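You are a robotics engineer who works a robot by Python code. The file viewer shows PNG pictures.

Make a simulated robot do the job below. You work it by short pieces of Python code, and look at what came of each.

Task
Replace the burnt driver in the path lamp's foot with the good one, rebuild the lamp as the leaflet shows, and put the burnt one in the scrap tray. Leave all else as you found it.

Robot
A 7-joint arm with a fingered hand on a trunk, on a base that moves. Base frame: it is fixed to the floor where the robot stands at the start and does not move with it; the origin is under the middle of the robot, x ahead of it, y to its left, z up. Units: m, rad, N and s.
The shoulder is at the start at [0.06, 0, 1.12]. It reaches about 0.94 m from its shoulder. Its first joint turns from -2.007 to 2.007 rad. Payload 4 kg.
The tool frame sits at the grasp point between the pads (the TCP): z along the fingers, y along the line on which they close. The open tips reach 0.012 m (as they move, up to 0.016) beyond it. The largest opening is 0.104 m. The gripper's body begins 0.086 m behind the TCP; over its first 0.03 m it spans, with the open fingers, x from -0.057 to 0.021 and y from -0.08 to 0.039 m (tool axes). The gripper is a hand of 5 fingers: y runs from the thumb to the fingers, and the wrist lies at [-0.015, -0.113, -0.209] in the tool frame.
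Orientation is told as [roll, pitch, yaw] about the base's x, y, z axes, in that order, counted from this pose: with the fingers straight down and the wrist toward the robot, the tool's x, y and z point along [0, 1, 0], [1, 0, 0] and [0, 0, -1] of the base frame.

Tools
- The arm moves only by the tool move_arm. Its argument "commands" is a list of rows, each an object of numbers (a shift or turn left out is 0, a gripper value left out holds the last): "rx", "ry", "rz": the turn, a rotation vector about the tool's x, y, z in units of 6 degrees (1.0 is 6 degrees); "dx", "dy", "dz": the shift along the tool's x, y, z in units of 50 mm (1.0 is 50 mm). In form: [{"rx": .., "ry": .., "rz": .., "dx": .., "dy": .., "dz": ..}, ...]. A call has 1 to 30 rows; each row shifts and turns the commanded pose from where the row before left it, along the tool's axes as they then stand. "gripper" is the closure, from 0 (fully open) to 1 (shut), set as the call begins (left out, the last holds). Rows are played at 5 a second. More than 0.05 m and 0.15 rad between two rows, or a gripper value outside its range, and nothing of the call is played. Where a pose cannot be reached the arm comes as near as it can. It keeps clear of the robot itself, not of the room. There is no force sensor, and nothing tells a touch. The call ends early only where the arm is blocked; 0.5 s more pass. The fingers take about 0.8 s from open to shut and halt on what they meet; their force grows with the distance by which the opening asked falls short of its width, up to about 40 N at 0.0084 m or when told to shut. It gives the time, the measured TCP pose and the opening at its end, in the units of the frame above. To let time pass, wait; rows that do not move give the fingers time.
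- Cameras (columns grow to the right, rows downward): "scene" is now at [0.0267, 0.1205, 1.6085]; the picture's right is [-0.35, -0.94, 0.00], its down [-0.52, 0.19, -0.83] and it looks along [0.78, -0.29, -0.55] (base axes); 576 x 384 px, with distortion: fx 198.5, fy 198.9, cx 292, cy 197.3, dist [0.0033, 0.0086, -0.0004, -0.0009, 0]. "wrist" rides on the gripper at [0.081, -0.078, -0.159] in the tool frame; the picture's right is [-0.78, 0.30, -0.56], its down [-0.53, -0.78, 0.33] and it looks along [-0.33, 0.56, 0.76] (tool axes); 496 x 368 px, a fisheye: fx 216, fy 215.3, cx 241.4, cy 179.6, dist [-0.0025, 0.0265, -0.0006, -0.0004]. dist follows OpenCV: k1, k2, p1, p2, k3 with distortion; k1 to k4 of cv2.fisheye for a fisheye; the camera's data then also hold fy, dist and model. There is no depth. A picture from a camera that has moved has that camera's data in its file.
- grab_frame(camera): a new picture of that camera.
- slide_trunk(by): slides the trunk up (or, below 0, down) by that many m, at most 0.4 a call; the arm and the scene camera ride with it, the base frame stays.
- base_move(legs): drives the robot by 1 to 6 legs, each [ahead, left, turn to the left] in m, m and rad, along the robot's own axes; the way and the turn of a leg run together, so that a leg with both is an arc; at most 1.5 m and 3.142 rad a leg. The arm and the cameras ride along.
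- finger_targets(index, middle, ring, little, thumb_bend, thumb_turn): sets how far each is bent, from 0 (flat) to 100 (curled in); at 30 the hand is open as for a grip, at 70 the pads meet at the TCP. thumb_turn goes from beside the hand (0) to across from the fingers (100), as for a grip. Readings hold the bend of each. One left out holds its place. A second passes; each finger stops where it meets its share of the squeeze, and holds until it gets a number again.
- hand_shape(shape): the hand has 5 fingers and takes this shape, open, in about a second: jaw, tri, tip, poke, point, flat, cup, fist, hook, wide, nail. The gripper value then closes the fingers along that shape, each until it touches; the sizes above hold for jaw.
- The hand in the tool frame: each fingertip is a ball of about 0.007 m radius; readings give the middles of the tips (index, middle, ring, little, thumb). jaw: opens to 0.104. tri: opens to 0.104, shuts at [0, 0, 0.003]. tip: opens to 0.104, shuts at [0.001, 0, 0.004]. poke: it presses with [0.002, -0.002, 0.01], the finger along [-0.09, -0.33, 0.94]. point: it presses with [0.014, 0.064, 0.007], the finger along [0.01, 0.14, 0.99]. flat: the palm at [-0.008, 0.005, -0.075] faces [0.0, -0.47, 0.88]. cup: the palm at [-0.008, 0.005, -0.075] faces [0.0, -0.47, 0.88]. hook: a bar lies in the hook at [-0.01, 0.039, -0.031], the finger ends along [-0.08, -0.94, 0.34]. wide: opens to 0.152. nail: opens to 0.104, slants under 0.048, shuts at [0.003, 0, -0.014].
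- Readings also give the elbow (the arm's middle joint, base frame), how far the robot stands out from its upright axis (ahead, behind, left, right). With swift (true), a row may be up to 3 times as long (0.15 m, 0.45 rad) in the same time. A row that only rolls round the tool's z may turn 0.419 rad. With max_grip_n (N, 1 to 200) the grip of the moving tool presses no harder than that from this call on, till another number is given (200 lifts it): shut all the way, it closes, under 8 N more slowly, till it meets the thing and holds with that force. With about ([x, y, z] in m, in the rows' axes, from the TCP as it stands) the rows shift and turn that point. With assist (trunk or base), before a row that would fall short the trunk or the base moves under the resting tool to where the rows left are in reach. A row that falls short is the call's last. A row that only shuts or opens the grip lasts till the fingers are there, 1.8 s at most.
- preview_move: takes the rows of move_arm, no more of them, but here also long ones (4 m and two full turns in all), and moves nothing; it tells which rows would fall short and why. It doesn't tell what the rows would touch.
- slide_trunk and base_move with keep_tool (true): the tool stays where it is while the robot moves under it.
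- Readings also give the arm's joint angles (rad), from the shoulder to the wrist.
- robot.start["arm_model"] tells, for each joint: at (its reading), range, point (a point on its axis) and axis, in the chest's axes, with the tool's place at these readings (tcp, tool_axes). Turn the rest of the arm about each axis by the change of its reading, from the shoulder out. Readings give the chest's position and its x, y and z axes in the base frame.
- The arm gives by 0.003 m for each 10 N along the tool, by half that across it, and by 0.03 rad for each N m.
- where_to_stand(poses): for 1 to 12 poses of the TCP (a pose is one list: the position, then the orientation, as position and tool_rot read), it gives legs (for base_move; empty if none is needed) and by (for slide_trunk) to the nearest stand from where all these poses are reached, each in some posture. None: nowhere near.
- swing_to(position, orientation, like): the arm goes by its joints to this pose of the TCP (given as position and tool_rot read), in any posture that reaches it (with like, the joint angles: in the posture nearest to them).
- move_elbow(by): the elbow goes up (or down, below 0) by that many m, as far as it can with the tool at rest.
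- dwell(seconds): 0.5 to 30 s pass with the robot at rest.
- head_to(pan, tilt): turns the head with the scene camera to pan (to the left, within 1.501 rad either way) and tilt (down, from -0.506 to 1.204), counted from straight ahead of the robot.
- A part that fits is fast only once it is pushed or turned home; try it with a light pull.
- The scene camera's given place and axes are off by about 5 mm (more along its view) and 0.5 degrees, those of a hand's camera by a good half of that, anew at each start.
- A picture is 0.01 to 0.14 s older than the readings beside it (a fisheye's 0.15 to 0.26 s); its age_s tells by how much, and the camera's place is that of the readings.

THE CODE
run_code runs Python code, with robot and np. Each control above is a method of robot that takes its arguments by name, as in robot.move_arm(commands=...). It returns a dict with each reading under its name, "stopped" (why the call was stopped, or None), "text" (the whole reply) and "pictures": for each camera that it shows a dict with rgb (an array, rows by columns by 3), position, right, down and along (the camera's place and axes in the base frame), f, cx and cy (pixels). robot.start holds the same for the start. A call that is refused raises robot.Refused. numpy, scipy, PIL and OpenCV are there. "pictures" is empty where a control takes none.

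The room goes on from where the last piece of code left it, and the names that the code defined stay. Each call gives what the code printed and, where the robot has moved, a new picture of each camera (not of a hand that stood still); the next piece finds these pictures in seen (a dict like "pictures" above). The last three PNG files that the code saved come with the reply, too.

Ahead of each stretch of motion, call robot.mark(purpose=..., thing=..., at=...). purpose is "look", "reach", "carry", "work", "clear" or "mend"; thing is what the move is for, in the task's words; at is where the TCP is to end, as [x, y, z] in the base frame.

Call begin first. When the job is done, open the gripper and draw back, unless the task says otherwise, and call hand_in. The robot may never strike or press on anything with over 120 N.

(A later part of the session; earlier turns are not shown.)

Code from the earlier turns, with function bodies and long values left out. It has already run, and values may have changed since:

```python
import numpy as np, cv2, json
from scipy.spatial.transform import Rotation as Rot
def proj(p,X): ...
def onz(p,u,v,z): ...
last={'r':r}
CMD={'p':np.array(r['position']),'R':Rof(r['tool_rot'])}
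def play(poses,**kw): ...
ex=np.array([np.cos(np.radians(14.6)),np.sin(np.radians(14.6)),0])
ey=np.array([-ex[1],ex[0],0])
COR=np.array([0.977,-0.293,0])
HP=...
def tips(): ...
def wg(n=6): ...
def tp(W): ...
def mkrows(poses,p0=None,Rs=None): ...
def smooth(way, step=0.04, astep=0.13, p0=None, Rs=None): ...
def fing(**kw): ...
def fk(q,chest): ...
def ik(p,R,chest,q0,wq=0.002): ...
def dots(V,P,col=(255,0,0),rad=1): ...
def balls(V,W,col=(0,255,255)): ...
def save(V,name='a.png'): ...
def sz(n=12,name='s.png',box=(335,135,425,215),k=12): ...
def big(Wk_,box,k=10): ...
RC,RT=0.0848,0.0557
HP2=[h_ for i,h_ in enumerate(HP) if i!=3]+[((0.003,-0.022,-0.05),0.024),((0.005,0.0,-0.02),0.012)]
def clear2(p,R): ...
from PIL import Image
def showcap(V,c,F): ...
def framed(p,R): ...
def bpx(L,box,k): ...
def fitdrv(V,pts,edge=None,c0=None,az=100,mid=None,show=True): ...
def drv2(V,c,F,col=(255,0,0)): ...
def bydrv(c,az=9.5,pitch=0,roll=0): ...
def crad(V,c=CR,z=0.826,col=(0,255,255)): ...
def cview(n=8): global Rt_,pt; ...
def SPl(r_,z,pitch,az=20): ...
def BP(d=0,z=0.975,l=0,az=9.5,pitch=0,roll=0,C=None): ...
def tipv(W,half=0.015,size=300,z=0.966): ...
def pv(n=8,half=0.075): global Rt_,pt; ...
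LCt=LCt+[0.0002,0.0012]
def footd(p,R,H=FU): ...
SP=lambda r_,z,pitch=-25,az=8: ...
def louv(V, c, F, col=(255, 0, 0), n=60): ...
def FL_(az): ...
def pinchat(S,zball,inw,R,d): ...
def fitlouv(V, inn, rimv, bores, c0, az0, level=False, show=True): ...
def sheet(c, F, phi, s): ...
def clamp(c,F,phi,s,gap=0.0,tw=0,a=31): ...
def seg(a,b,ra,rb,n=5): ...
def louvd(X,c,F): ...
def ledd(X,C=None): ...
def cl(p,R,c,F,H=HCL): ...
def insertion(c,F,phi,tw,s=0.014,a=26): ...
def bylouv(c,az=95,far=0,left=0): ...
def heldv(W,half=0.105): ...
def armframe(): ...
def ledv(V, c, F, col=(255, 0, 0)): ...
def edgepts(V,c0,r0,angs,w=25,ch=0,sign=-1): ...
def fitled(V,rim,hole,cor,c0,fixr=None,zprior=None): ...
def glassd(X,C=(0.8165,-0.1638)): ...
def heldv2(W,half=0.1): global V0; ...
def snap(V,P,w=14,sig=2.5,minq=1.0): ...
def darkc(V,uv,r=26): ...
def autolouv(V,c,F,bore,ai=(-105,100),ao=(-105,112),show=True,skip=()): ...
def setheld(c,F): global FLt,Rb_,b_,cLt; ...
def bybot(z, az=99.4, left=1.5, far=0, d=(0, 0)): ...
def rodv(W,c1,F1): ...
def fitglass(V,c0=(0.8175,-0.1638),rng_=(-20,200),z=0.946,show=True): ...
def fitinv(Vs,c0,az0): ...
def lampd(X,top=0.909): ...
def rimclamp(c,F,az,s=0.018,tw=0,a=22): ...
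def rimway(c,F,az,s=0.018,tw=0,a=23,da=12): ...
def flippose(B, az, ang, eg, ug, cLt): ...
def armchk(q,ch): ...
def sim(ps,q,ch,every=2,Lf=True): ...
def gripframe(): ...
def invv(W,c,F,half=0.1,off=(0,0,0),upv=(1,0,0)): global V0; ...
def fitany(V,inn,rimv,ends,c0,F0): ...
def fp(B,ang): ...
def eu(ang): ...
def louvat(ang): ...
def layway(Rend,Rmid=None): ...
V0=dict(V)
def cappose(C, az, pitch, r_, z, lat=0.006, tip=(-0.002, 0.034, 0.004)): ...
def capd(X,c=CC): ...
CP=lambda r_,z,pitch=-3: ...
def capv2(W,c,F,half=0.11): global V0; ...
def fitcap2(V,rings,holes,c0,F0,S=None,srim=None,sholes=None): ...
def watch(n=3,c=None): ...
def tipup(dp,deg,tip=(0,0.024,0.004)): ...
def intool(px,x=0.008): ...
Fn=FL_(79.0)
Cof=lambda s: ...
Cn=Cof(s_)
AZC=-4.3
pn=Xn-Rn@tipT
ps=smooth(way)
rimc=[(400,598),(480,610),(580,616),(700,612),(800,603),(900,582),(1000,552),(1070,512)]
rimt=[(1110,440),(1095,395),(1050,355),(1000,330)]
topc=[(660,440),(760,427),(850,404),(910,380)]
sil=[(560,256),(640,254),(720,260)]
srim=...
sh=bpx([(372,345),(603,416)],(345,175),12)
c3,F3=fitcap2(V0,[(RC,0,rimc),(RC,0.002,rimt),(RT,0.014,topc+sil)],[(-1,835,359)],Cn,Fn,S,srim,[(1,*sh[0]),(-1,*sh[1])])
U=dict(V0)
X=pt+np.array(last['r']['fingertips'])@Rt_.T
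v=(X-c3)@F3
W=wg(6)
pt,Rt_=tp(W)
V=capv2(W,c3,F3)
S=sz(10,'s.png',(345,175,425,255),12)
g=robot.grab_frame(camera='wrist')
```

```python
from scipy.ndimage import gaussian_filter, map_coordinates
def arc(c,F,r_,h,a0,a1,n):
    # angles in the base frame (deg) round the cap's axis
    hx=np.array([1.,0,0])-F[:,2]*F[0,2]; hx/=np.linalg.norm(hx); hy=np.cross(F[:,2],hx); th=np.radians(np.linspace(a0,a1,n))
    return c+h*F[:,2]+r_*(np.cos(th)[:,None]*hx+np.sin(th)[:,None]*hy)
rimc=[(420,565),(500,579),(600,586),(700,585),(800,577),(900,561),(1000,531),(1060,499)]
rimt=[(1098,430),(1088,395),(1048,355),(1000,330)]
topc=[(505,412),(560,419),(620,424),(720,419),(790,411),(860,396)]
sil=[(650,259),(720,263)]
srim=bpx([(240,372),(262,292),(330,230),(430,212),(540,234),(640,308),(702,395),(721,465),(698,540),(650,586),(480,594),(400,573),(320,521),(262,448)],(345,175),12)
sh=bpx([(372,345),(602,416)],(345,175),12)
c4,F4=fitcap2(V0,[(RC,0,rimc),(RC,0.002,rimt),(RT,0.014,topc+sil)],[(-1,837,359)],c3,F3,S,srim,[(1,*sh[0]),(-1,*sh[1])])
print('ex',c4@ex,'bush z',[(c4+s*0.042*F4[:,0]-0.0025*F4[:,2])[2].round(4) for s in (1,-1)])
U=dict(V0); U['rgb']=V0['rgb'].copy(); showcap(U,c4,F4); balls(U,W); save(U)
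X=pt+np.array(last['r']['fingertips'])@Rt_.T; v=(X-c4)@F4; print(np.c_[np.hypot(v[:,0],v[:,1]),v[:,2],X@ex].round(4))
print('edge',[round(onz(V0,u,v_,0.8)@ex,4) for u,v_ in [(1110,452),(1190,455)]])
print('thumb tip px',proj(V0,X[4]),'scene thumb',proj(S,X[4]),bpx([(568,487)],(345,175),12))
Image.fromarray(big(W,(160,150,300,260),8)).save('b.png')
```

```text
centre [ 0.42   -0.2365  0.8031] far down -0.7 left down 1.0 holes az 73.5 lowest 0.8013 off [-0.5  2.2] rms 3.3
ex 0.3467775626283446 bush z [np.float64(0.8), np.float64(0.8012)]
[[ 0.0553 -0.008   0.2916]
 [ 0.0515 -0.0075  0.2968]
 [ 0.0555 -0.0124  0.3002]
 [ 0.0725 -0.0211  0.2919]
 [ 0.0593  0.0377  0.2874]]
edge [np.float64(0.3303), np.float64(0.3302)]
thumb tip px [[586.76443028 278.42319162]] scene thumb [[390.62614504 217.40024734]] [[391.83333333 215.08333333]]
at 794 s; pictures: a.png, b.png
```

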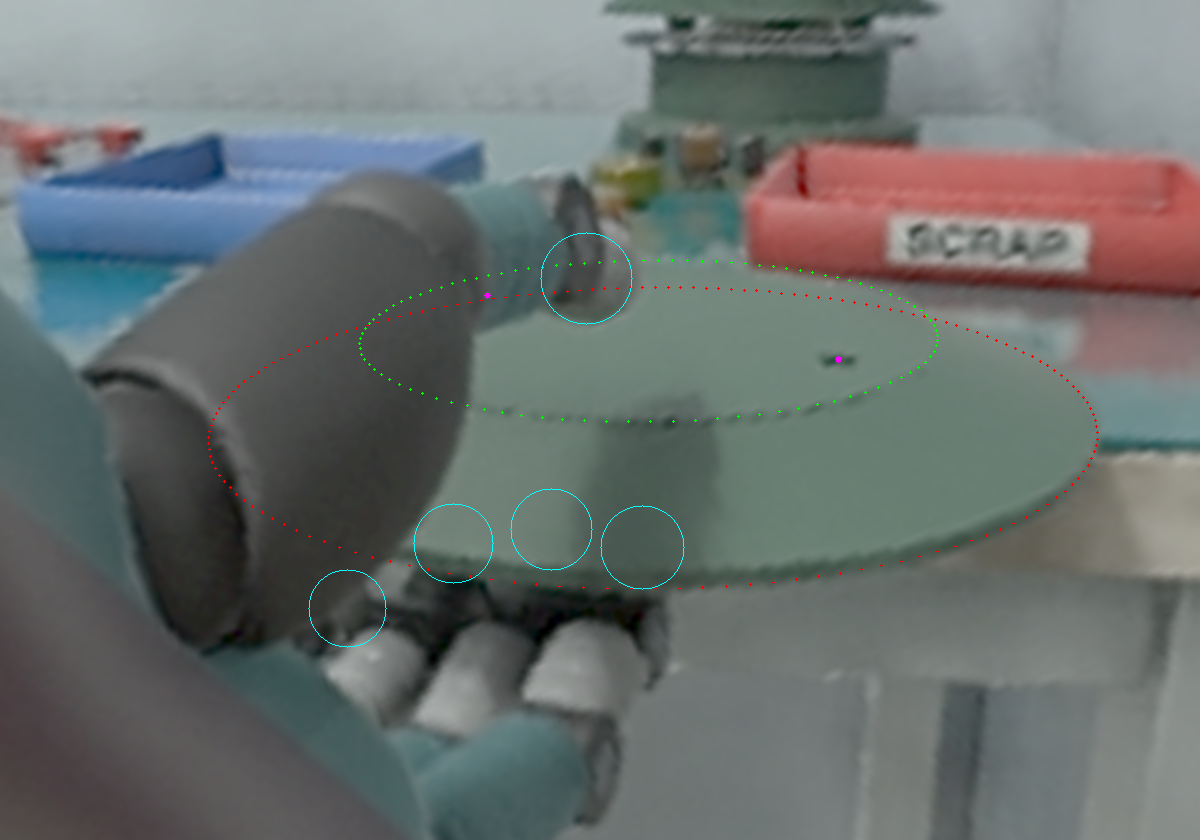

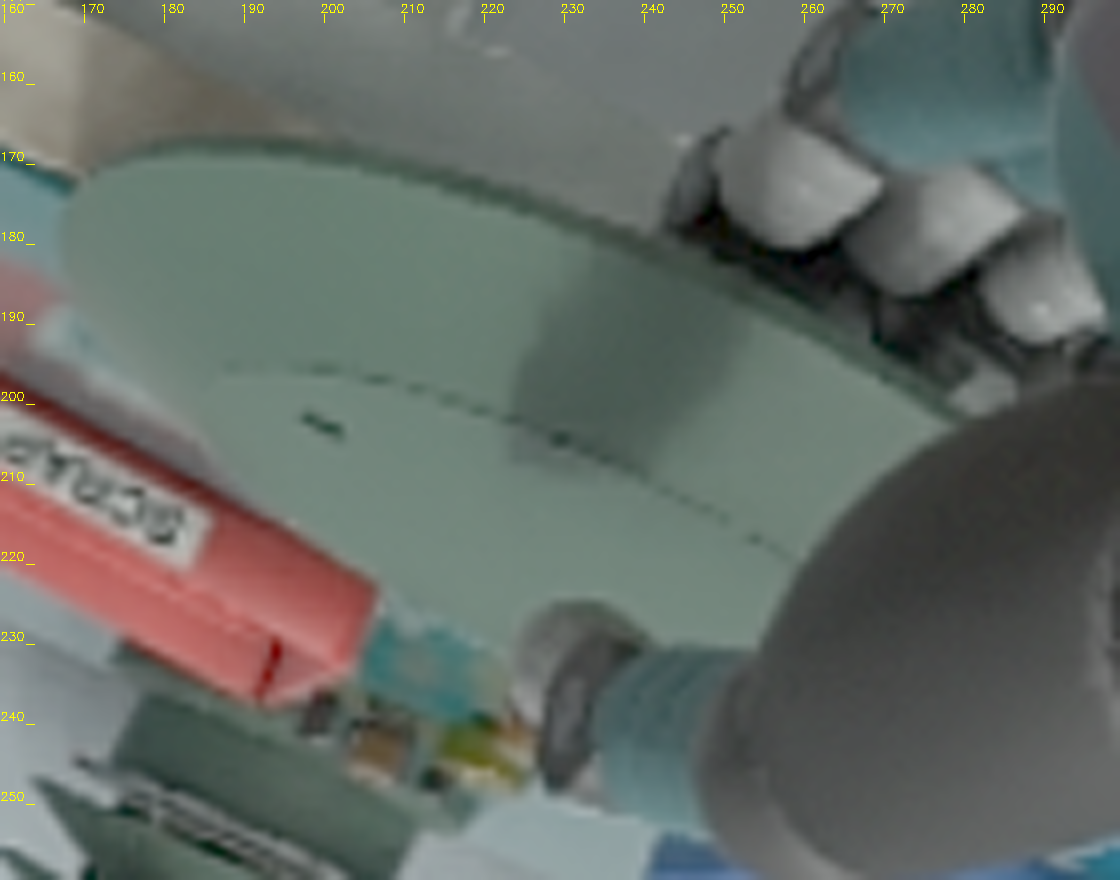

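```python
dT=pt-CMD['p']
ft=np.array(last['r']['fingertips']); Rh=CMD['R']; a=np.radians(AZC); h_=np.array([np.cos(a),np.sin(a),0]); l_=np.array([-np.sin(a),np.cos(a),0])
def CQ(r_,hh,latc=0.0035):   # middle tip r_ before the axis, axis latc to the left of it, hh over the rim plane
    Xm=c4-r_*h_-latc*l_; Xm[2]=c4[2]-0.0005+hh
    return Xm-Rh@ft[1]-dT*0.7,Rh
print('now lateral',(c4-X[1])@l_,'long',(c4-X[1])@h_)
way=[CQ(0.041,-0.003)+(0.007,),CQ(0.0325,0.000)+(0.005,),CQ(0.0315,0.0045)+(0.003,)]
ps=smooth(way)
for p,R in ps: Y=p+dT+ft@R.T; print((Y@ex).round(3),Y[:,2].round(4))
robot.mark(purpose='reach',thing='the cap',at=[float(v) for v in ps[-1][0]])
play(ps+[ps[-1]],max_grip_n=16)
wg(2); W0_=wg(4); pt,Rt_=tp(W0_); Va=capv2(W0_,c4,F4); save(Va,'b.png')
fing(thumb_bend=86,thumb_turn=100)
wg(2); W=wg(6); pt,Rt_=tp(W); V=capv2(W,c4,F4); save(V)
X=pt+np.array(last['r']['fingertips'])@Rt_.T; v=(X-c4)@F4; print(np.c_[np.hypot(v[:,0],v[:,1]),v[:,2],X@ex].round(4))
```

```text
now lateral 0.0046603212112429964 long 0.05124340865376249
[0.298 0.303 0.307 0.298 0.294] [0.7981 0.7983 0.7931 0.7841 0.8436]
[0.303 0.309 0.312 0.304 0.299] [0.8003 0.8005 0.7954 0.7864 0.8459]
[0.308 0.314 0.317 0.309 0.304] [0.8018 0.802  0.7968 0.7879 0.8473]
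[0.31  0.315 0.319 0.31  0.306] [0.804  0.8042 0.799  0.79   0.8495]
[0.31  0.316 0.319 0.311 0.306] [0.8071 0.8073 0.8022 0.7932 0.8526]
t 796.1 pos [0.3802, -0.2483, 0.8383] rpy [177.6  82.9  -6.6] open 0.0317 stopped None
   q [1.066, 1.206, 0.447, 2.133, -0.496, -0.92, 2.623] elbow [0.0876, -0.3463, 1.2424] bend [50.0, 50.0, 47.0, 41.0, 67.0, 100.0]
   err mm [ 0.1 -1.5 -0.3] deg [-0.31 -0.06  0.13]
true [ 0.3824 -0.2487  0.8403] [178.23  82.85  -6.06] minus cmd [ 2.4 -1.9  1.6]
bend [49.0, 50.0, 47.0, 42.0, 83.0, 100.0] open 0.0064 
  tips [[0.0061, 0.033, 0.0054], [-0.0107, 0.033, 0.0047], [-0.0283, 0.0376, 0.0009], [-0.0422, 0.0458, -0.0141], [0.0064, 0.0176, -0.0106]] 
  span [0.0222 0.0276 0.0417 0.0563]
true [ 0.3827 -0.2474  0.8418] [175.63  82.55  -8.43] minus cmd [ 2.6 -0.5  3.2]
[[ 0.0334  0.0067  0.315 ]
 [ 0.0276  0.0068  0.3197]
 [ 0.0339  0.0019  0.3223]
 [ 0.0529 -0.0079  0.3137]
 [ 0.0489  0.0201  0.298 ]]
at 798 s; pictures: scene, wrist, b.png, a.png
```

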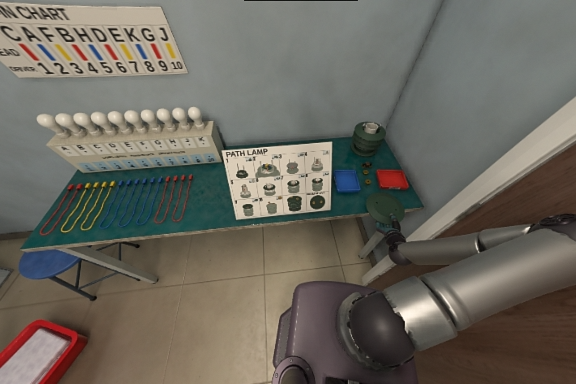

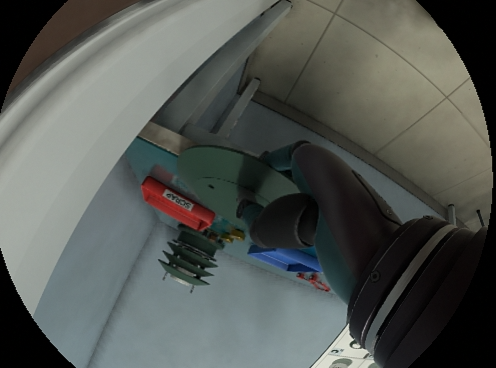

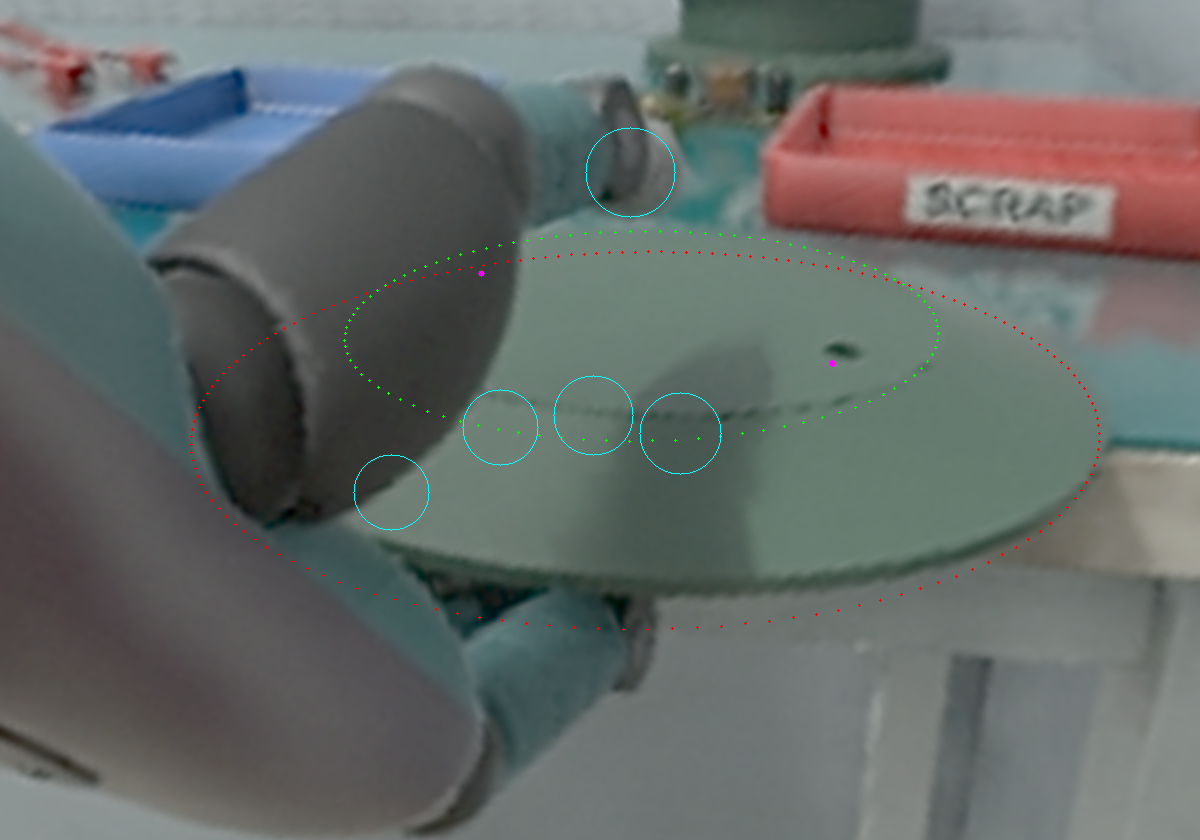

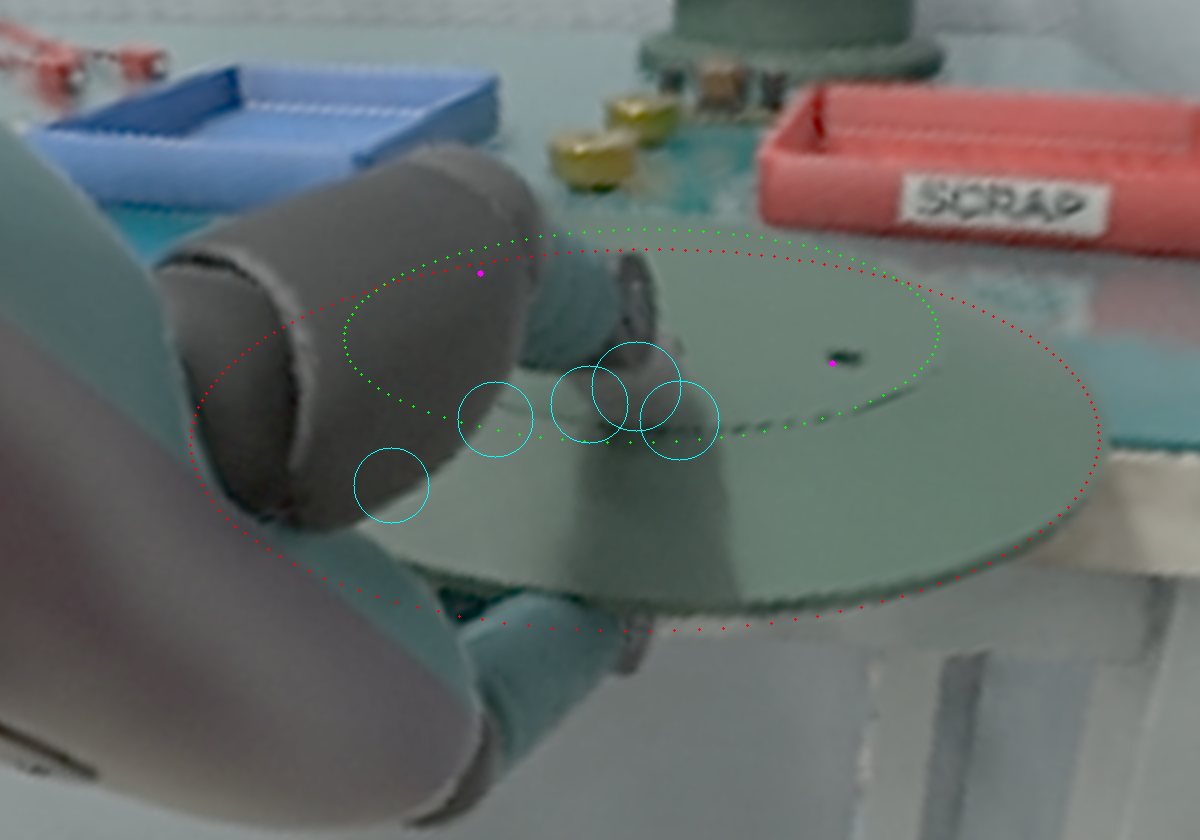

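```python
p0=CMD['p'].copy()
robot.mark(purpose='carry',thing='the cap',at=[0.785,-0.175,0.995])
ps=smooth([(p0+[0,0,0.008],None,0.004),(p0+[0.002,0,0.03],None,0.01),(p0+[0.012,0.002,0.06],None,0.012)]); play(ps+[ps[-1]]); tips()
wg(2); W=wg(8); pt,Rt_=tp(W); V=capv2(W,c4+[0.014,0.002,0.061],F4); save(V)
S=sz(10,'s.png',(350,165,430,245),12)
```

```text
t 799.4 pos [0.3924, -0.2489, 0.8992] rpy [177.9  83.1  -6.2] open 0.0079 stopped None
   q [1.126, 1.035, 0.572, 2.201, -0.398, -0.792, 2.611] elbow [0.0579, -0.3337, 1.2979] bend [49.0, 51.0, 47.0, 45.0, 86.0, 100.0]
   err mm [ 0.3 -4.1  0.6] deg [-0.25  0.1   0.14]
tips [[0.0072, 0.0347, 0.0043], [-0.0114, 0.0321, 0.0046], [-0.0283, 0.0376, 0.0009], [-0.0413, 0.0426, -0.0126], [0.0058, 0.0161, -0.0109]] open 0.0079
true [ 0.3931 -0.2494  0.9007] [178.31  83.19  -5.98] minus cmd [ 1.  -4.6  2.1]
at 799 s; pictures: scene, wrist, a.png, s.png
```

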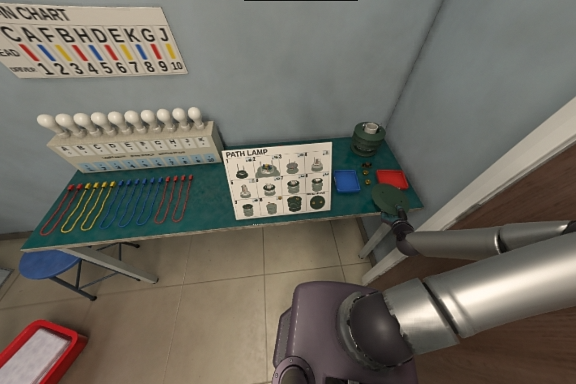

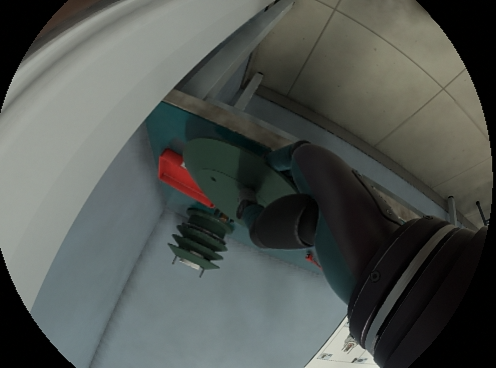

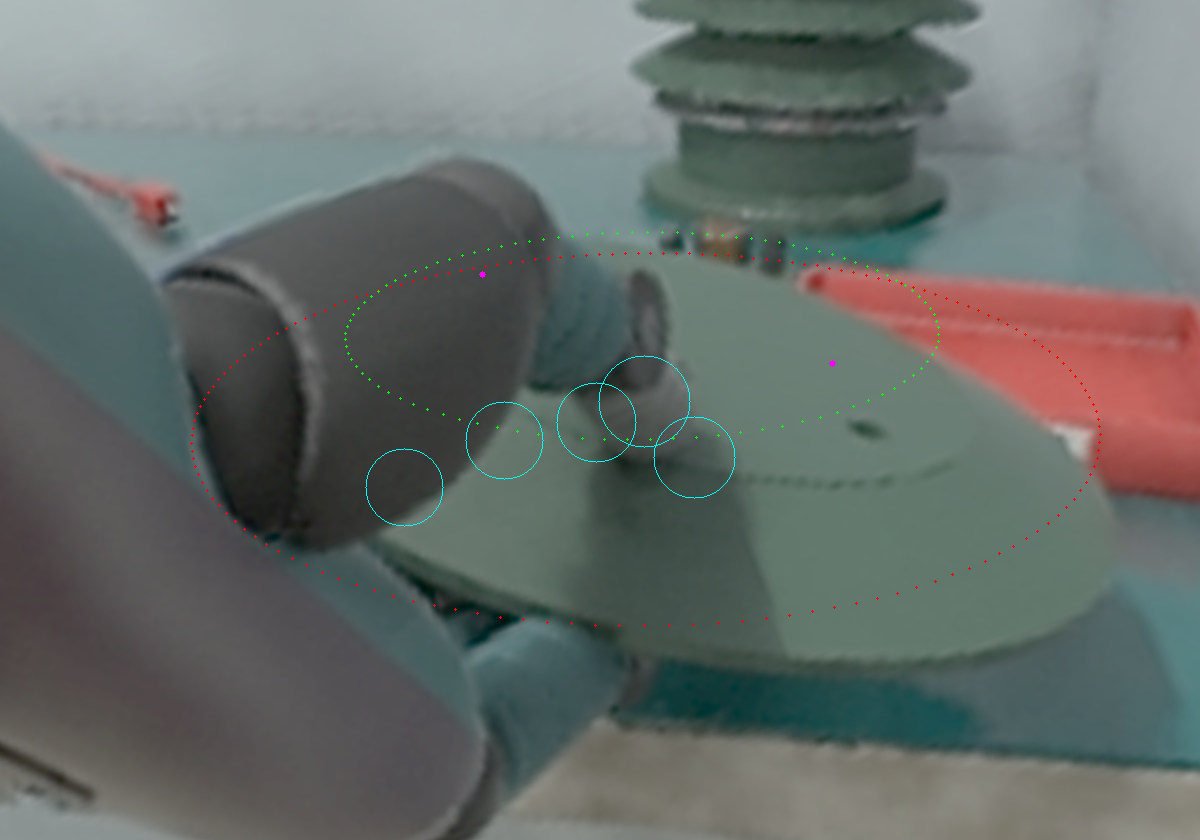

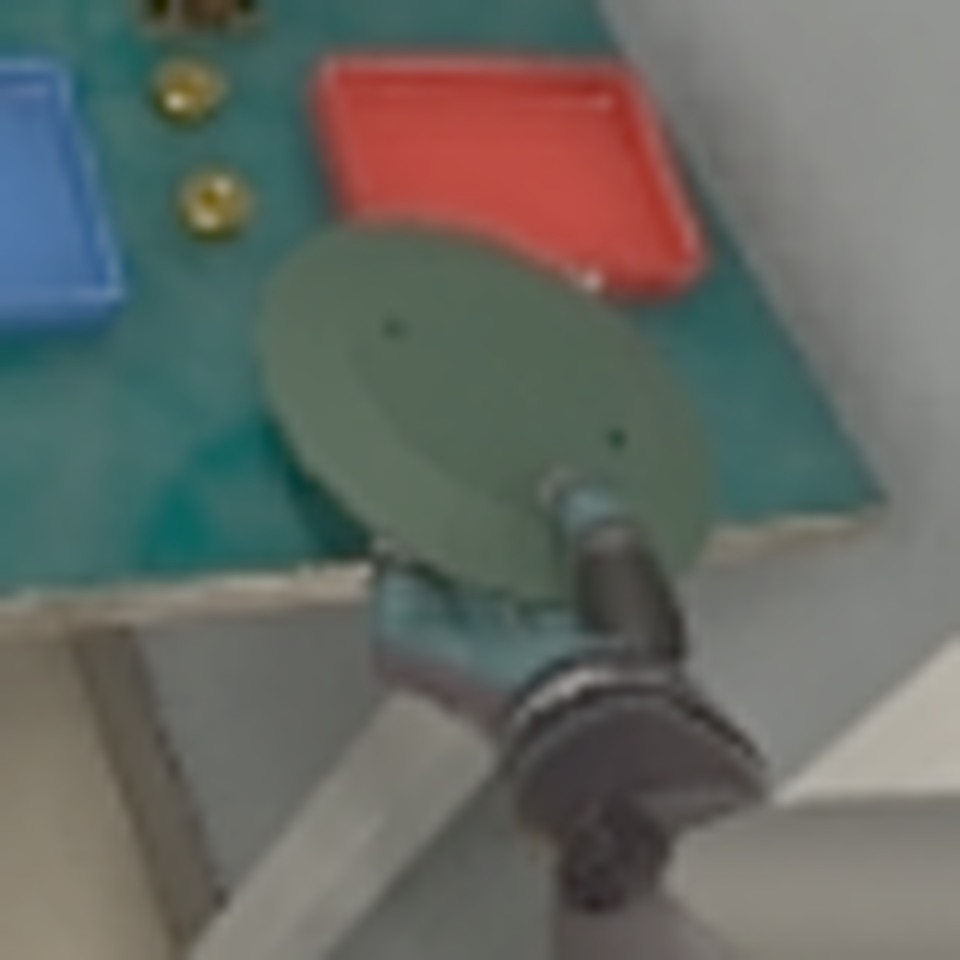

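```python
def capfit(V0,c0,F0,rimc,rimt,topc,hole,S=None,srim=None,sh=None):
    c,F=fitcap2(V0,[(RC,0,rimc),(RC,0.002,rimt),(RT,0.014,topc)],[(-1,*hole)],c0,F0,S,srim,[] if sh is None else [(1,*sh[0]),(-1,*sh[1])])
    U=dict(V0); U['rgb']=V0['rgb'].copy(); showcap(U,c,F); balls(U,W); save(U)
    X=pt+np.array(last['r']['fingertips'])@Rt_.T; v=(X-c)@F; print(np.c_[np.hypot(v[:,0],v[:,1]),v[:,2]].round(4))
    print('cT',(Rt_.T@(c-pt)).round(4),'nT',(Rt_.T@F[:,2]).round(3),'aT',(Rt_.T@F[:,0]).round(3))
    return c,F
srim=bpx([(258,340),(280,265),(340,225),(430,222),(540,260),(640,335),(700,420),(716,490),(700,555),(560,602),(450,575),(360,515),(290,435)],(350,165),12)
sh=bpx([(394,328),(617,437)],(350,165),12)
c5,F5=capfit(V0,c4+[0.014,0,0.06],Rot.from_rotvec([0.2,0,0]).as_matrix()@F4,[(400,565),(480,601),(660,656),(760,671),(860,675),(960,667),(1040,645),(1090,613)],[(1117,550),(1108,495),(1075,450)],[(740,477),(820,484),(890,480),(945,466),(620,238),(700,258),(800,292),(880,330)],(868,430),S,srim,sh)
```

```text
centre [ 0.4324 -0.2416  0.8607] far down 4.8 left down -9.5 holes az 68.3 lowest 0.8451 off [-0.6  2.7] rms 3.1
[[ 0.0352  0.0064]
 [ 0.0309  0.0058]
 [ 0.0376 -0.0031]
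 [ 0.0539 -0.0128]
 [ 0.0511  0.0211]]
cT [-0.0108  0.0442  0.0336] nT [ 0.168 -0.965  0.2  ] aT [-0.945 -0.1    0.31 ]
at 799 s; pictures: a.png
```

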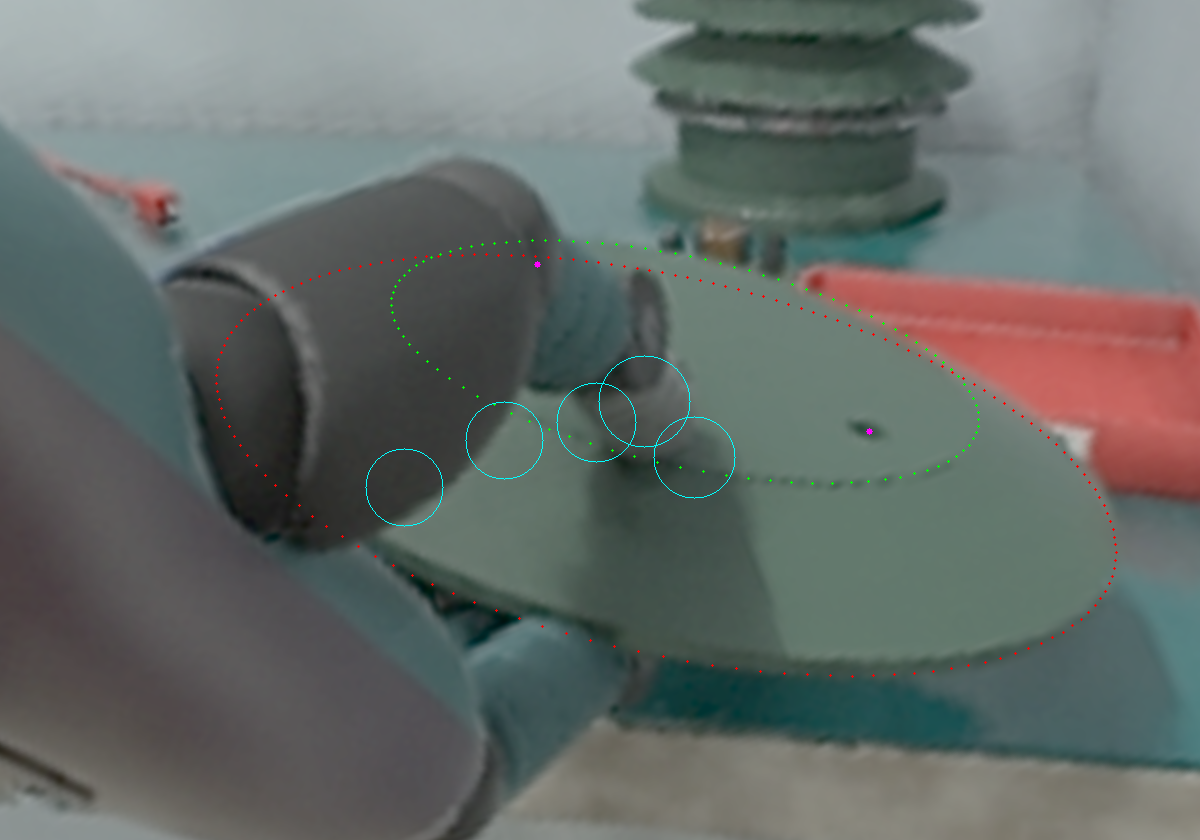

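```python
for q,z in [([(372,345),(602,416)],None)]:
    pass
fing(index=52,middle=48.5)
wg(2); W=wg(8); pt,Rt_=tp(W); V=capv2(W,c5,F5); save(V)
S=sz(16,'s.png',(350,165,430,245),12)
fr=[wg(1) for i in range(1)]
```

```text
bend [48.0, 48.0, 47.0, 44.0, 86.0, 100.0] open 0.0087 
  tips [[0.0049, 0.0348, 0.0042], [-0.0114, 0.0355, 0.0045], [-0.0283, 0.0376, 0.0009], [-0.0413, 0.0426, -0.0126], [0.0062, 0.0179, -0.0111]] 
  span [0.0228 0.0294 0.0415 0.0536]
true [ 0.3933 -0.2492  0.9007] [178.24  83.15  -5.98] minus cmd [ 1.2 -4.4  2.1]
at 800 s; pictures: scene, wrist, a.png, s.png
```

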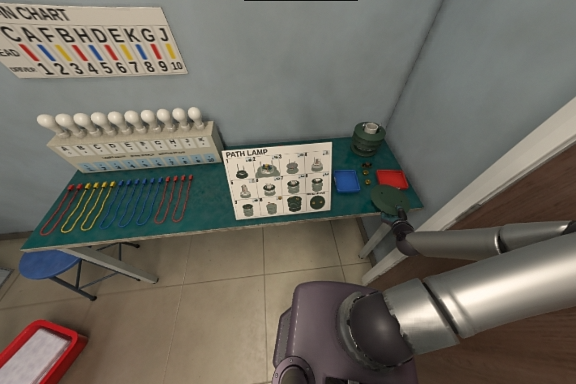

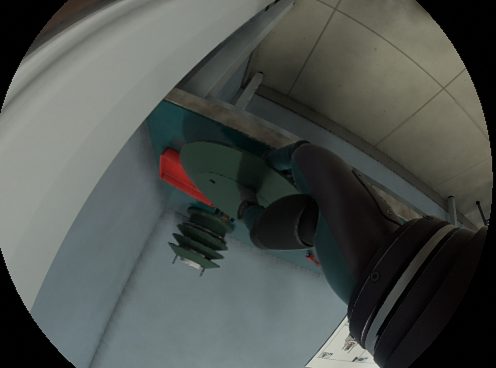

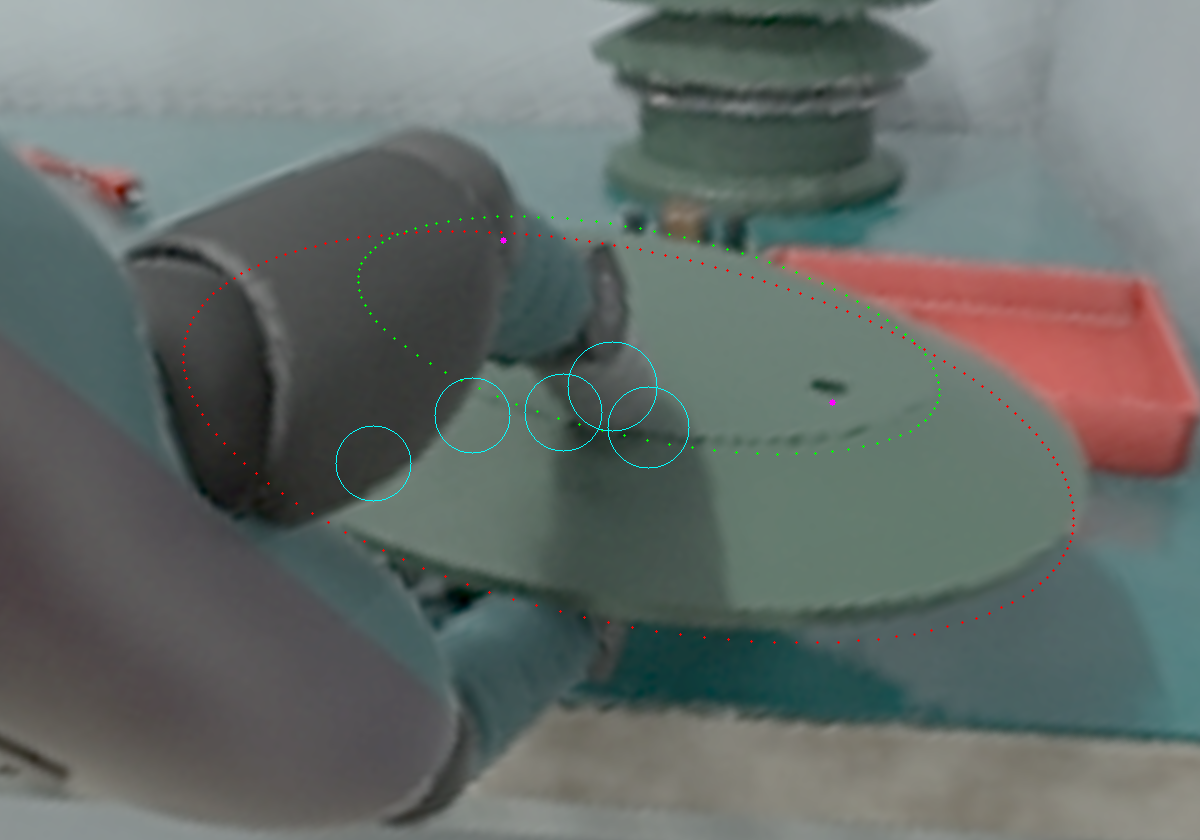

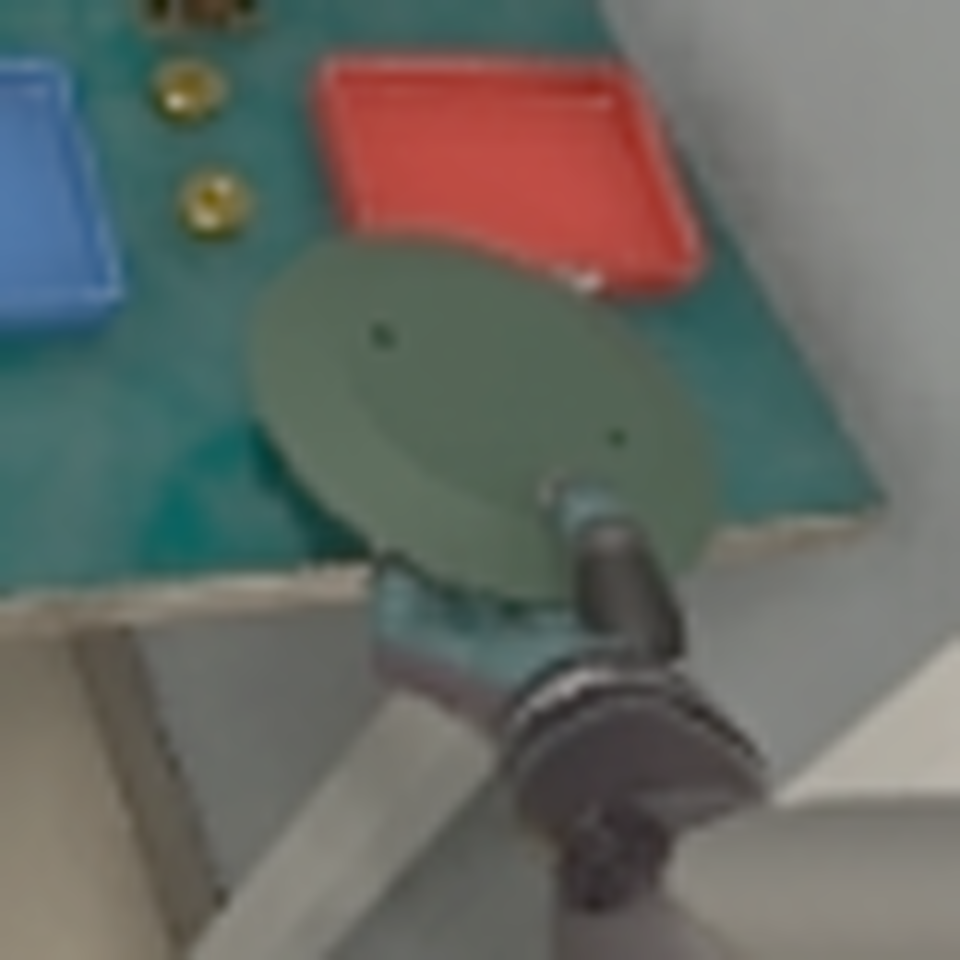

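```python
def dk(S,uv,w=3,k=8):
    u0,v0=int(round(uv[0])),int(round(uv[1])); P=S['rgb'][v0-w:v0+w+1,u0-w:u0+w+1].astype(float).sum(2)
    bg=np.median(P); d=np.clip(bg-P-0.15*(bg-P.min()),0,None); vv,uu=np.mgrid[-w:w+1,-w:w+1]
    return np.array([u0+(d*uu).sum()/d.sum(),v0+(d*vv).sum()/d.sum()])
sh0=bpx([(382,335),(617,437)],(350,165),12); sh=np.array([dk(S,q,2) for q in sh0]); print(sh0,sh)
srim=bpx([(248,345),(272,275),(335,238),(430,235),(540,268),(640,335),(703,415),(724,490),(705,555),(560,604),(450,580),(360,528),(282,445)],(350,165),12)
c6,F6=capfit(V0,c5,F5,[(400,563),(480,590),(660,623),(760,626),(860,620),(960,598),(1030,566),(1070,530)],[(1089,480),(1075,430),(1035,390),(980,355)],[(700,439),(780,442),(860,430),(915,408),(630,231),(720,254),(800,277)],(829,386),S,srim,sh)
hl=onz(S,*sh[0],(c6+0.042*F6[:,0]+0.014*F6[:,2])[2]); hr=onz(S,*sh[1],(c6-0.042*F6[:,0]+0.014*F6[:,2])[2]); print(hl,hr,np.degrees(np.arctan2(*(hl-hr)[1::-1])),np.linalg.norm(hl-hr))
```

```text
[[381.33333333 192.41666667]
 [400.91666667 200.91666667]] [[381.41836735 192.52721088]
 [400.84732824 201.04580153]]
centre [ 0.4318 -0.2417  0.8601] far down 4.5 left down -4.7 holes az 69.0 lowest 0.8505 off [-0.4  2.4] rms 2.3
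[[ 0.0336  0.0055]
 [ 0.0296  0.0035]
 [ 0.0372 -0.0007]
 [ 0.0541 -0.0094]
 [ 0.0507  0.0191]]
cT [-0.0105  0.0448  0.0328] nT [ 0.085 -0.977  0.196] aT [-0.956 -0.024  0.293]
[ 0.4611 -0.2062  0.8763] [ 0.4307 -0.2857  0.8717] 69.07364893032599 0.085238312981898
at 800 s; pictures: a.png
```

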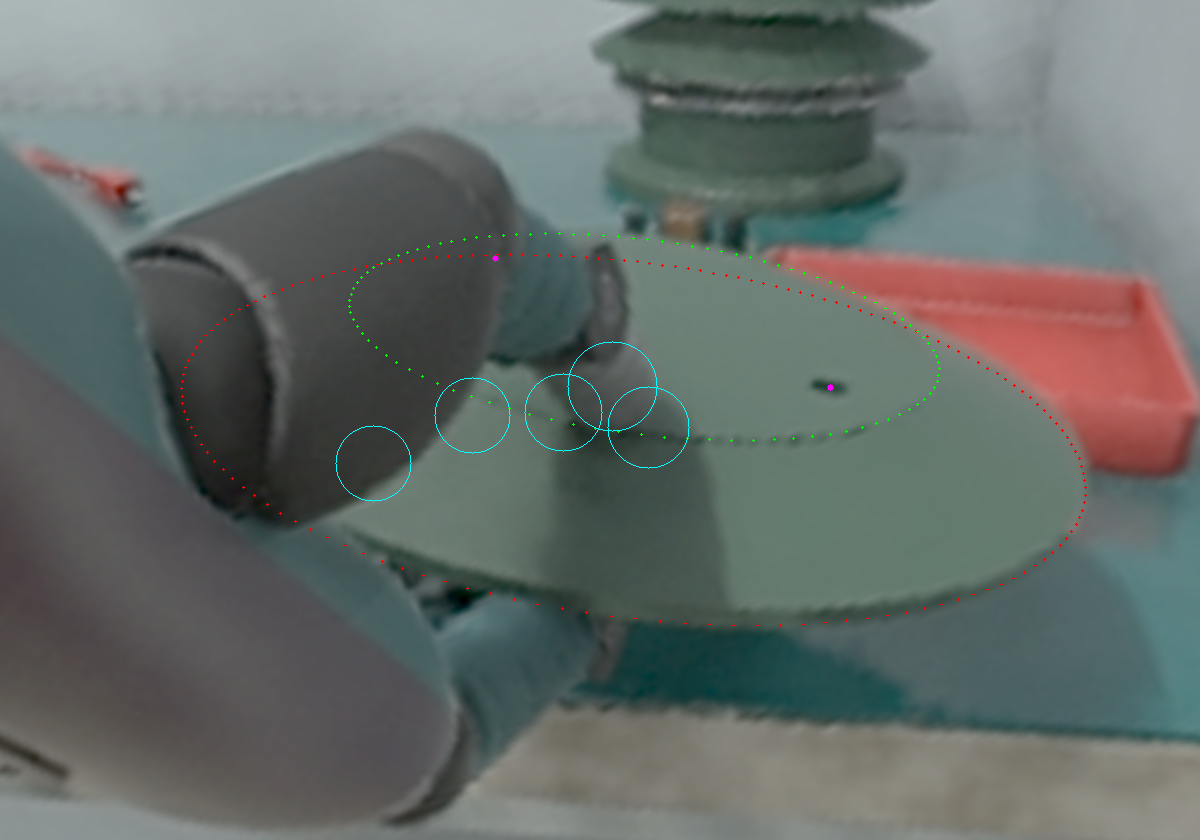

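```python
print(HP2); print(HP)
box=(370,190,470,280); k=10
im=cv2.resize((255*(S['rgb'][box[1]:box[3],box[0]:box[2]]/255.)**0.6).astype(np.uint8),None,fx=k,fy=k,interpolation=cv2.INTER_CUBIC)
for X_,col in [(np.array(W['position']),(255,0,0)),(pt+Rt_@[-0.015,-0.113,-0.209],(0,255,0)),(pt,(0,0,255))]:
    u,v=proj(S,X_)[0]+[-0.4,2.4]; cv2.circle(im,(int((u-box[0]+.5)*k),int((v-box[1]+.5)*k)),int(k*S['f']*0.02/np.linalg.norm(X_-S['position'])),col,1)
Image.fromarray(im).save('b.png')
cT,FT=Rt_.T@(c6-pt),Rt_.T@F6
def CAP(c,az=99.5,far=0,left=0,cT_=None,FT_=None):
    # tool pose for the cap's rim centre at c, holes' line at az, far side down / left side down in degrees (about the holes' line and across it)
    cT_=cT if cT_ is None else cT_; FT_=FT if FT_ is None else FT_
    Fw=FL_(az)@Rot.from_euler('x',far,degrees=True).as_matrix()@Rot.from_euler('y',left,degrees=True).as_matrix()
    R=Fw@FT_.T; return np.array(c)-R@cT_,R
print((FL_(99.5)@Rot.from_euler('x',10,degrees=True).as_matrix())[:,2],(FL_(99.5)@Rot.from_euler('y',10,degrees=True).as_matrix())[:,2])
q0=np.array(last['r']['joint angles']); ch=np.array(last['r']['chest position'])
for far,left in [(0,0),(3,0),(5,0),(3,-2)]:
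    p,R=CAP([0.8179,-0.1606,0.9675],99.5,far,left); cam=p+R@[0.081,-0.078,-0.159]; wr=p+R@[-0.015,-0.113,-0.209]
    print(far,left,p.round(3),'az',np.degrees(np.arctan2(R[1,2],R[0,2])).round(1),'pitch',np.degrees(np.arcsin(R[2,2])).round(1),'roll',np.degrees(np.arcsin(R[2,0])).round(1),'cam wall',((cam-COR)@ey).round(3),'wrist wall',((wr-COR)@ey).round(3),clear2(p,R),framed(p,R))
    q,e=ik(p,R,ch,q0); print('   ',q.round(2),e,armchk(q,ch))
```

```text
[((0.006, 0.059, 0.003), 0.012), ((-0.043, 0.057, -0.019), 0.012), ((-0.028, 0.06, 0), 0.012), ((0.006, 0.055, -0.05), 0.016), ((-0.045, 0.05, -0.06), 0.016), ((0.081, -0.078, -0.159), 0.035), ((-0.015, -0.113, -0.209), 0.046), ((-0.015, -0.06, -0.14), 0.05), ((0.003, -0.022, -0.05), 0.024), ((0.005, 0.0, -0.02), 0.012)]
[((0.006, 0.059, 0.003), 0.012), ((-0.043, 0.057, -0.019), 0.012), ((-0.028, 0.06, 0), 0.012), ((0, -0.06, 0.002), 0.012), ((0.006, 0.055, -0.05), 0.016), ((-0.045, 0.05, -0.06), 0.016), ((0.081, -0.078, -0.159), 0.035), ((-0.015, -0.113, -0.209), 0.046), ((-0.015, -0.06, -0.14), 0.05)]
[0.1712667  0.02866022 0.98480775] [-0.02866022  0.1712667   0.98480775]
0 0 [ 0.784 -0.185  1.006] az 26.9 pitch 11.3 roll 4.9 cam wall 0.044 wrist wall 0.129 (np.float64(0.131), np.float64(0.009)) 0.206
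    [ 0.55  1.52  1.13  0.54 -0.19  0.52  1.93] 3.0002537748801555e-05 ('frame 0.104 wall 0.129 leaf 0.304', array([ 0.227, -0.244,  1.136]))
3 0 [ 0.786 -0.185  1.008] az 26.7 pitch 8.5 roll 4.0 cam wall 0.044 wrist wall 0.128 (np.float64(0.132), np.float64(0.009)) 0.212
    [ 0.52  1.5   1.05  0.49 -0.18  0.58  2.  ] 3.266625493415052e-05 ('frame 0.112 wall 0.128 leaf 0.302', array([ 0.232, -0.233,  1.145]))
5 0 [ 0.788 -0.184  1.009] az 26.6 pitch 6.5 roll 3.4 cam wall 0.043 wrist wall 0.128 (np.float64(0.132), np.float64(0.008)) 0.216
    [ 0.49  1.49  1.01  0.44 -0.18  0.63  2.04] 3.587244838153447e-05 ('frame 0.118 wall 0.128 leaf 0.301', array([ 0.237, -0.225,  1.149]))
3 -2 [ 0.786 -0.186  1.007] az 26.3 pitch 9.0 roll 2.1 cam wall 0.041 wrist wall 0.125 (np.float64(0.132), np.float64(0.006)) 0.211
    [ 0.51  1.51  1.06  0.47 -0.16  0.6   2.  ] 3.4137702503253074e-05 ('frame 0.111 wall 0.125 leaf 0.304', array([ 0.233, -0.233,  1.141]))
at 800 s; pictures: b.png
```

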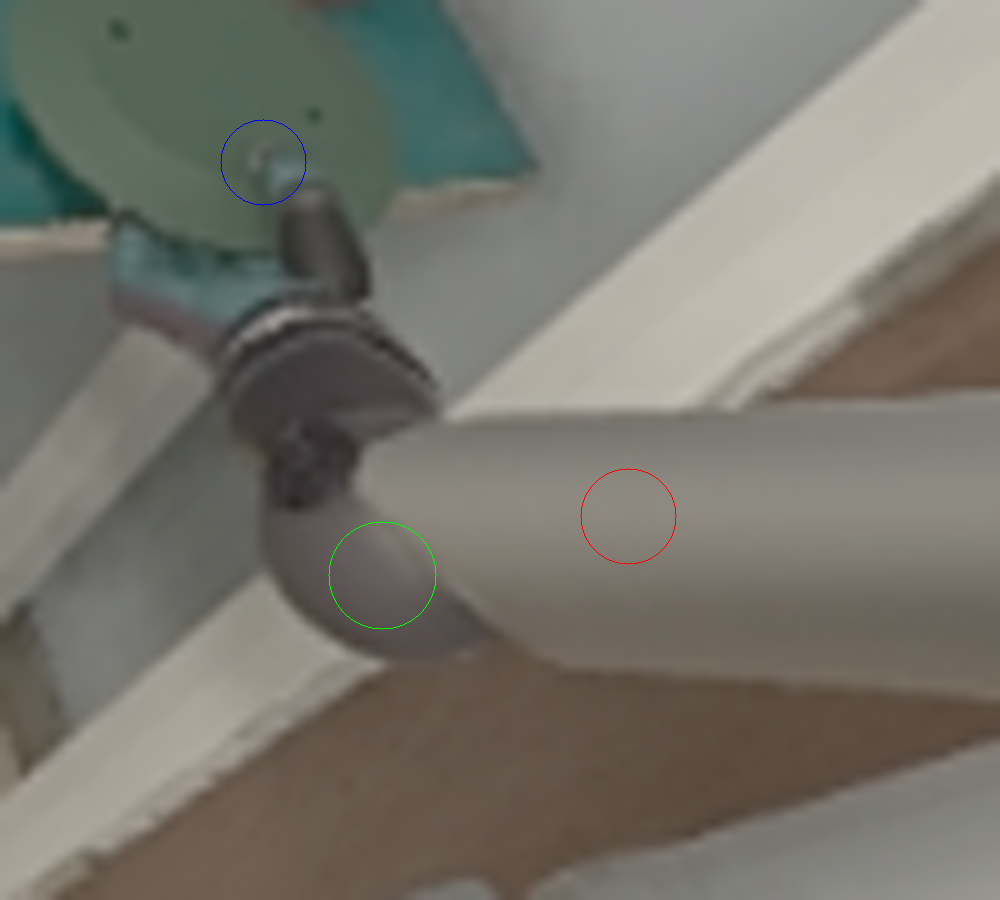

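```python
LCt=np.array(LCt[:2]) if len(LCt)>2 else np.array(LCt); print(LCt)
aH=np.radians(26.7); hH=np.array([np.cos(aH),np.sin(aH),0]); lH=np.array([-np.sin(aH),np.cos(aH),0])
L3=np.array([LCt[0],LCt[1],0.0])
way=[CAP([0.49,-0.205,0.935],71,3,-3)+(0.025,),CAP([0.59,-0.17,0.985],80,3,-1)+(0.035,),CAP(L3-0.115*ex+[0,0,1.0],95,3,0)+(0.03,)]
ps=smooth(way,astep=0.06); print(len(ps),robot.preview_move(commands=mkrows(ps+[CAP(L3+0.012*hH+[0,0,0.955],99.5,3,0)]))['text'][:300])
q=q0.copy()
def swivel(q,ch):
    pts=fk(q,ch)[2]; s,e,w=pts[1],pts[3],pts[5]; a=(w-s)/np.linalg.norm(w-s); m=s+a*((e-s)@a); up=np.array([0,0,1.])-a*a[2]; up/=np.linalg.norm(up); rt=np.cross(a,up)
    ang=np.degrees(np.arctan2((e-m)@rt,(e-m)@up)); rad=np.linalg.norm(e-m); out=[]
    for t in (30,50,70,90):
        e2=m+rad*(np.cos(np.radians(t))*up+np.sin(np.radians(t))*rt); P=np.vstack([np.linspace(s,e2,20),np.linspace(e2,w,20)])
        out.append(round(float(np.hypot(np.maximum(np.abs(P@ex-0.2025)-0.0325,0),np.maximum((P-COR)@ey-0.102,0)).min()),3))
    return round(ang),out
print(swivel(q0,ch))
for p,R in ps:
    q,e=ik(p,R,ch,q); print(p.round(3),q.round(2),swivel(q,ch),framed(p,R),clear2(p,R)[1])
```

```text
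[ 0.8179 -0.1606]
12 every row is in reach
fingertips at the last pose, as now bent (base frame): [[0.808, -0.182, 0.961], [0.802, -0.168, 0.959], [0.791, -0.154, 0.956], [0.775, -0.148, 0.949], [0.793, -0.19, 0.976]]
(31, [0.18, 0.182, 0.183, 0.184])
[ 0.4   -0.237  0.919] [ 1.11  0.99  0.6   2.22 -0.36 -0.78  2.62] (31, [0.183, 0.183, 0.185, 0.188]) 0.039 0.141
[ 0.413 -0.23   0.938] [ 1.08  0.94  0.63  2.21 -0.31 -0.75  2.62] (30, [0.183, 0.181, 0.182, 0.185]) 0.042 0.144
[ 0.43  -0.222  0.956] [ 1.05  0.89  0.66  2.2  -0.26 -0.72  2.63] (29, [0.182, 0.177, 0.177, 0.18]) 0.045 0.147
[ 0.448 -0.214  0.973] [ 1.01  0.85  0.68  2.17 -0.2  -0.69  2.63] (29, [0.181, 0.172, 0.17, 0.173]) 0.047 0.149
[ 0.472 -0.204  0.99 ] [ 0.98  0.82  0.7   2.11 -0.2  -0.6   2.63] (29, [0.176, 0.163, 0.158, 0.159]) 0.043 0.145
[ 0.503 -0.192  1.007] [ 0.94  0.8   0.72  2.02 -0.19 -0.5   2.63] (29, [0.17, 0.152, 0.143, 0.143]) 0.041 0.14
[ 0.536 -0.184  1.021] [ 0.9   0.82  0.73  1.92 -0.19 -0.4   2.63] (29, [0.163, 0.14, 0.128, 0.125]) 0.052 0.132
[ 0.565 -0.183  1.027] [ 0.9   0.87  0.77  1.81 -0.25 -0.3   2.62] (32, [0.152, 0.126, 0.112, 0.108]) 0.067 0.117
[ 0.593 -0.185  1.032] [ 0.92  0.94  0.84  1.69 -0.33 -0.18  2.6 ] (37, [0.135, 0.112, 0.096, 0.092]) 0.088 0.098
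[ 0.621 -0.19   1.036] [ 0.94  1.04  0.92  1.55 -0.39 -0.05  2.55] (44, [0.118, 0.098, 0.082, 0.077]) 0.096 0.076
[ 0.647 -0.199  1.039] [ 0.95  1.15  1.02  1.41 -0.44  0.1   2.46] (51, [0.102, 0.083, 0.068, 0.062]) 0.095 0.052
[ 0.673 -0.211  1.04 ] [ 0.93  1.27  1.12  1.24 -0.47  0.25  2.34] (59, [0.086, 0.066, 0.054, 0.05]) 0.101 0.024
at 800 s; pictures: scene, wrist
```

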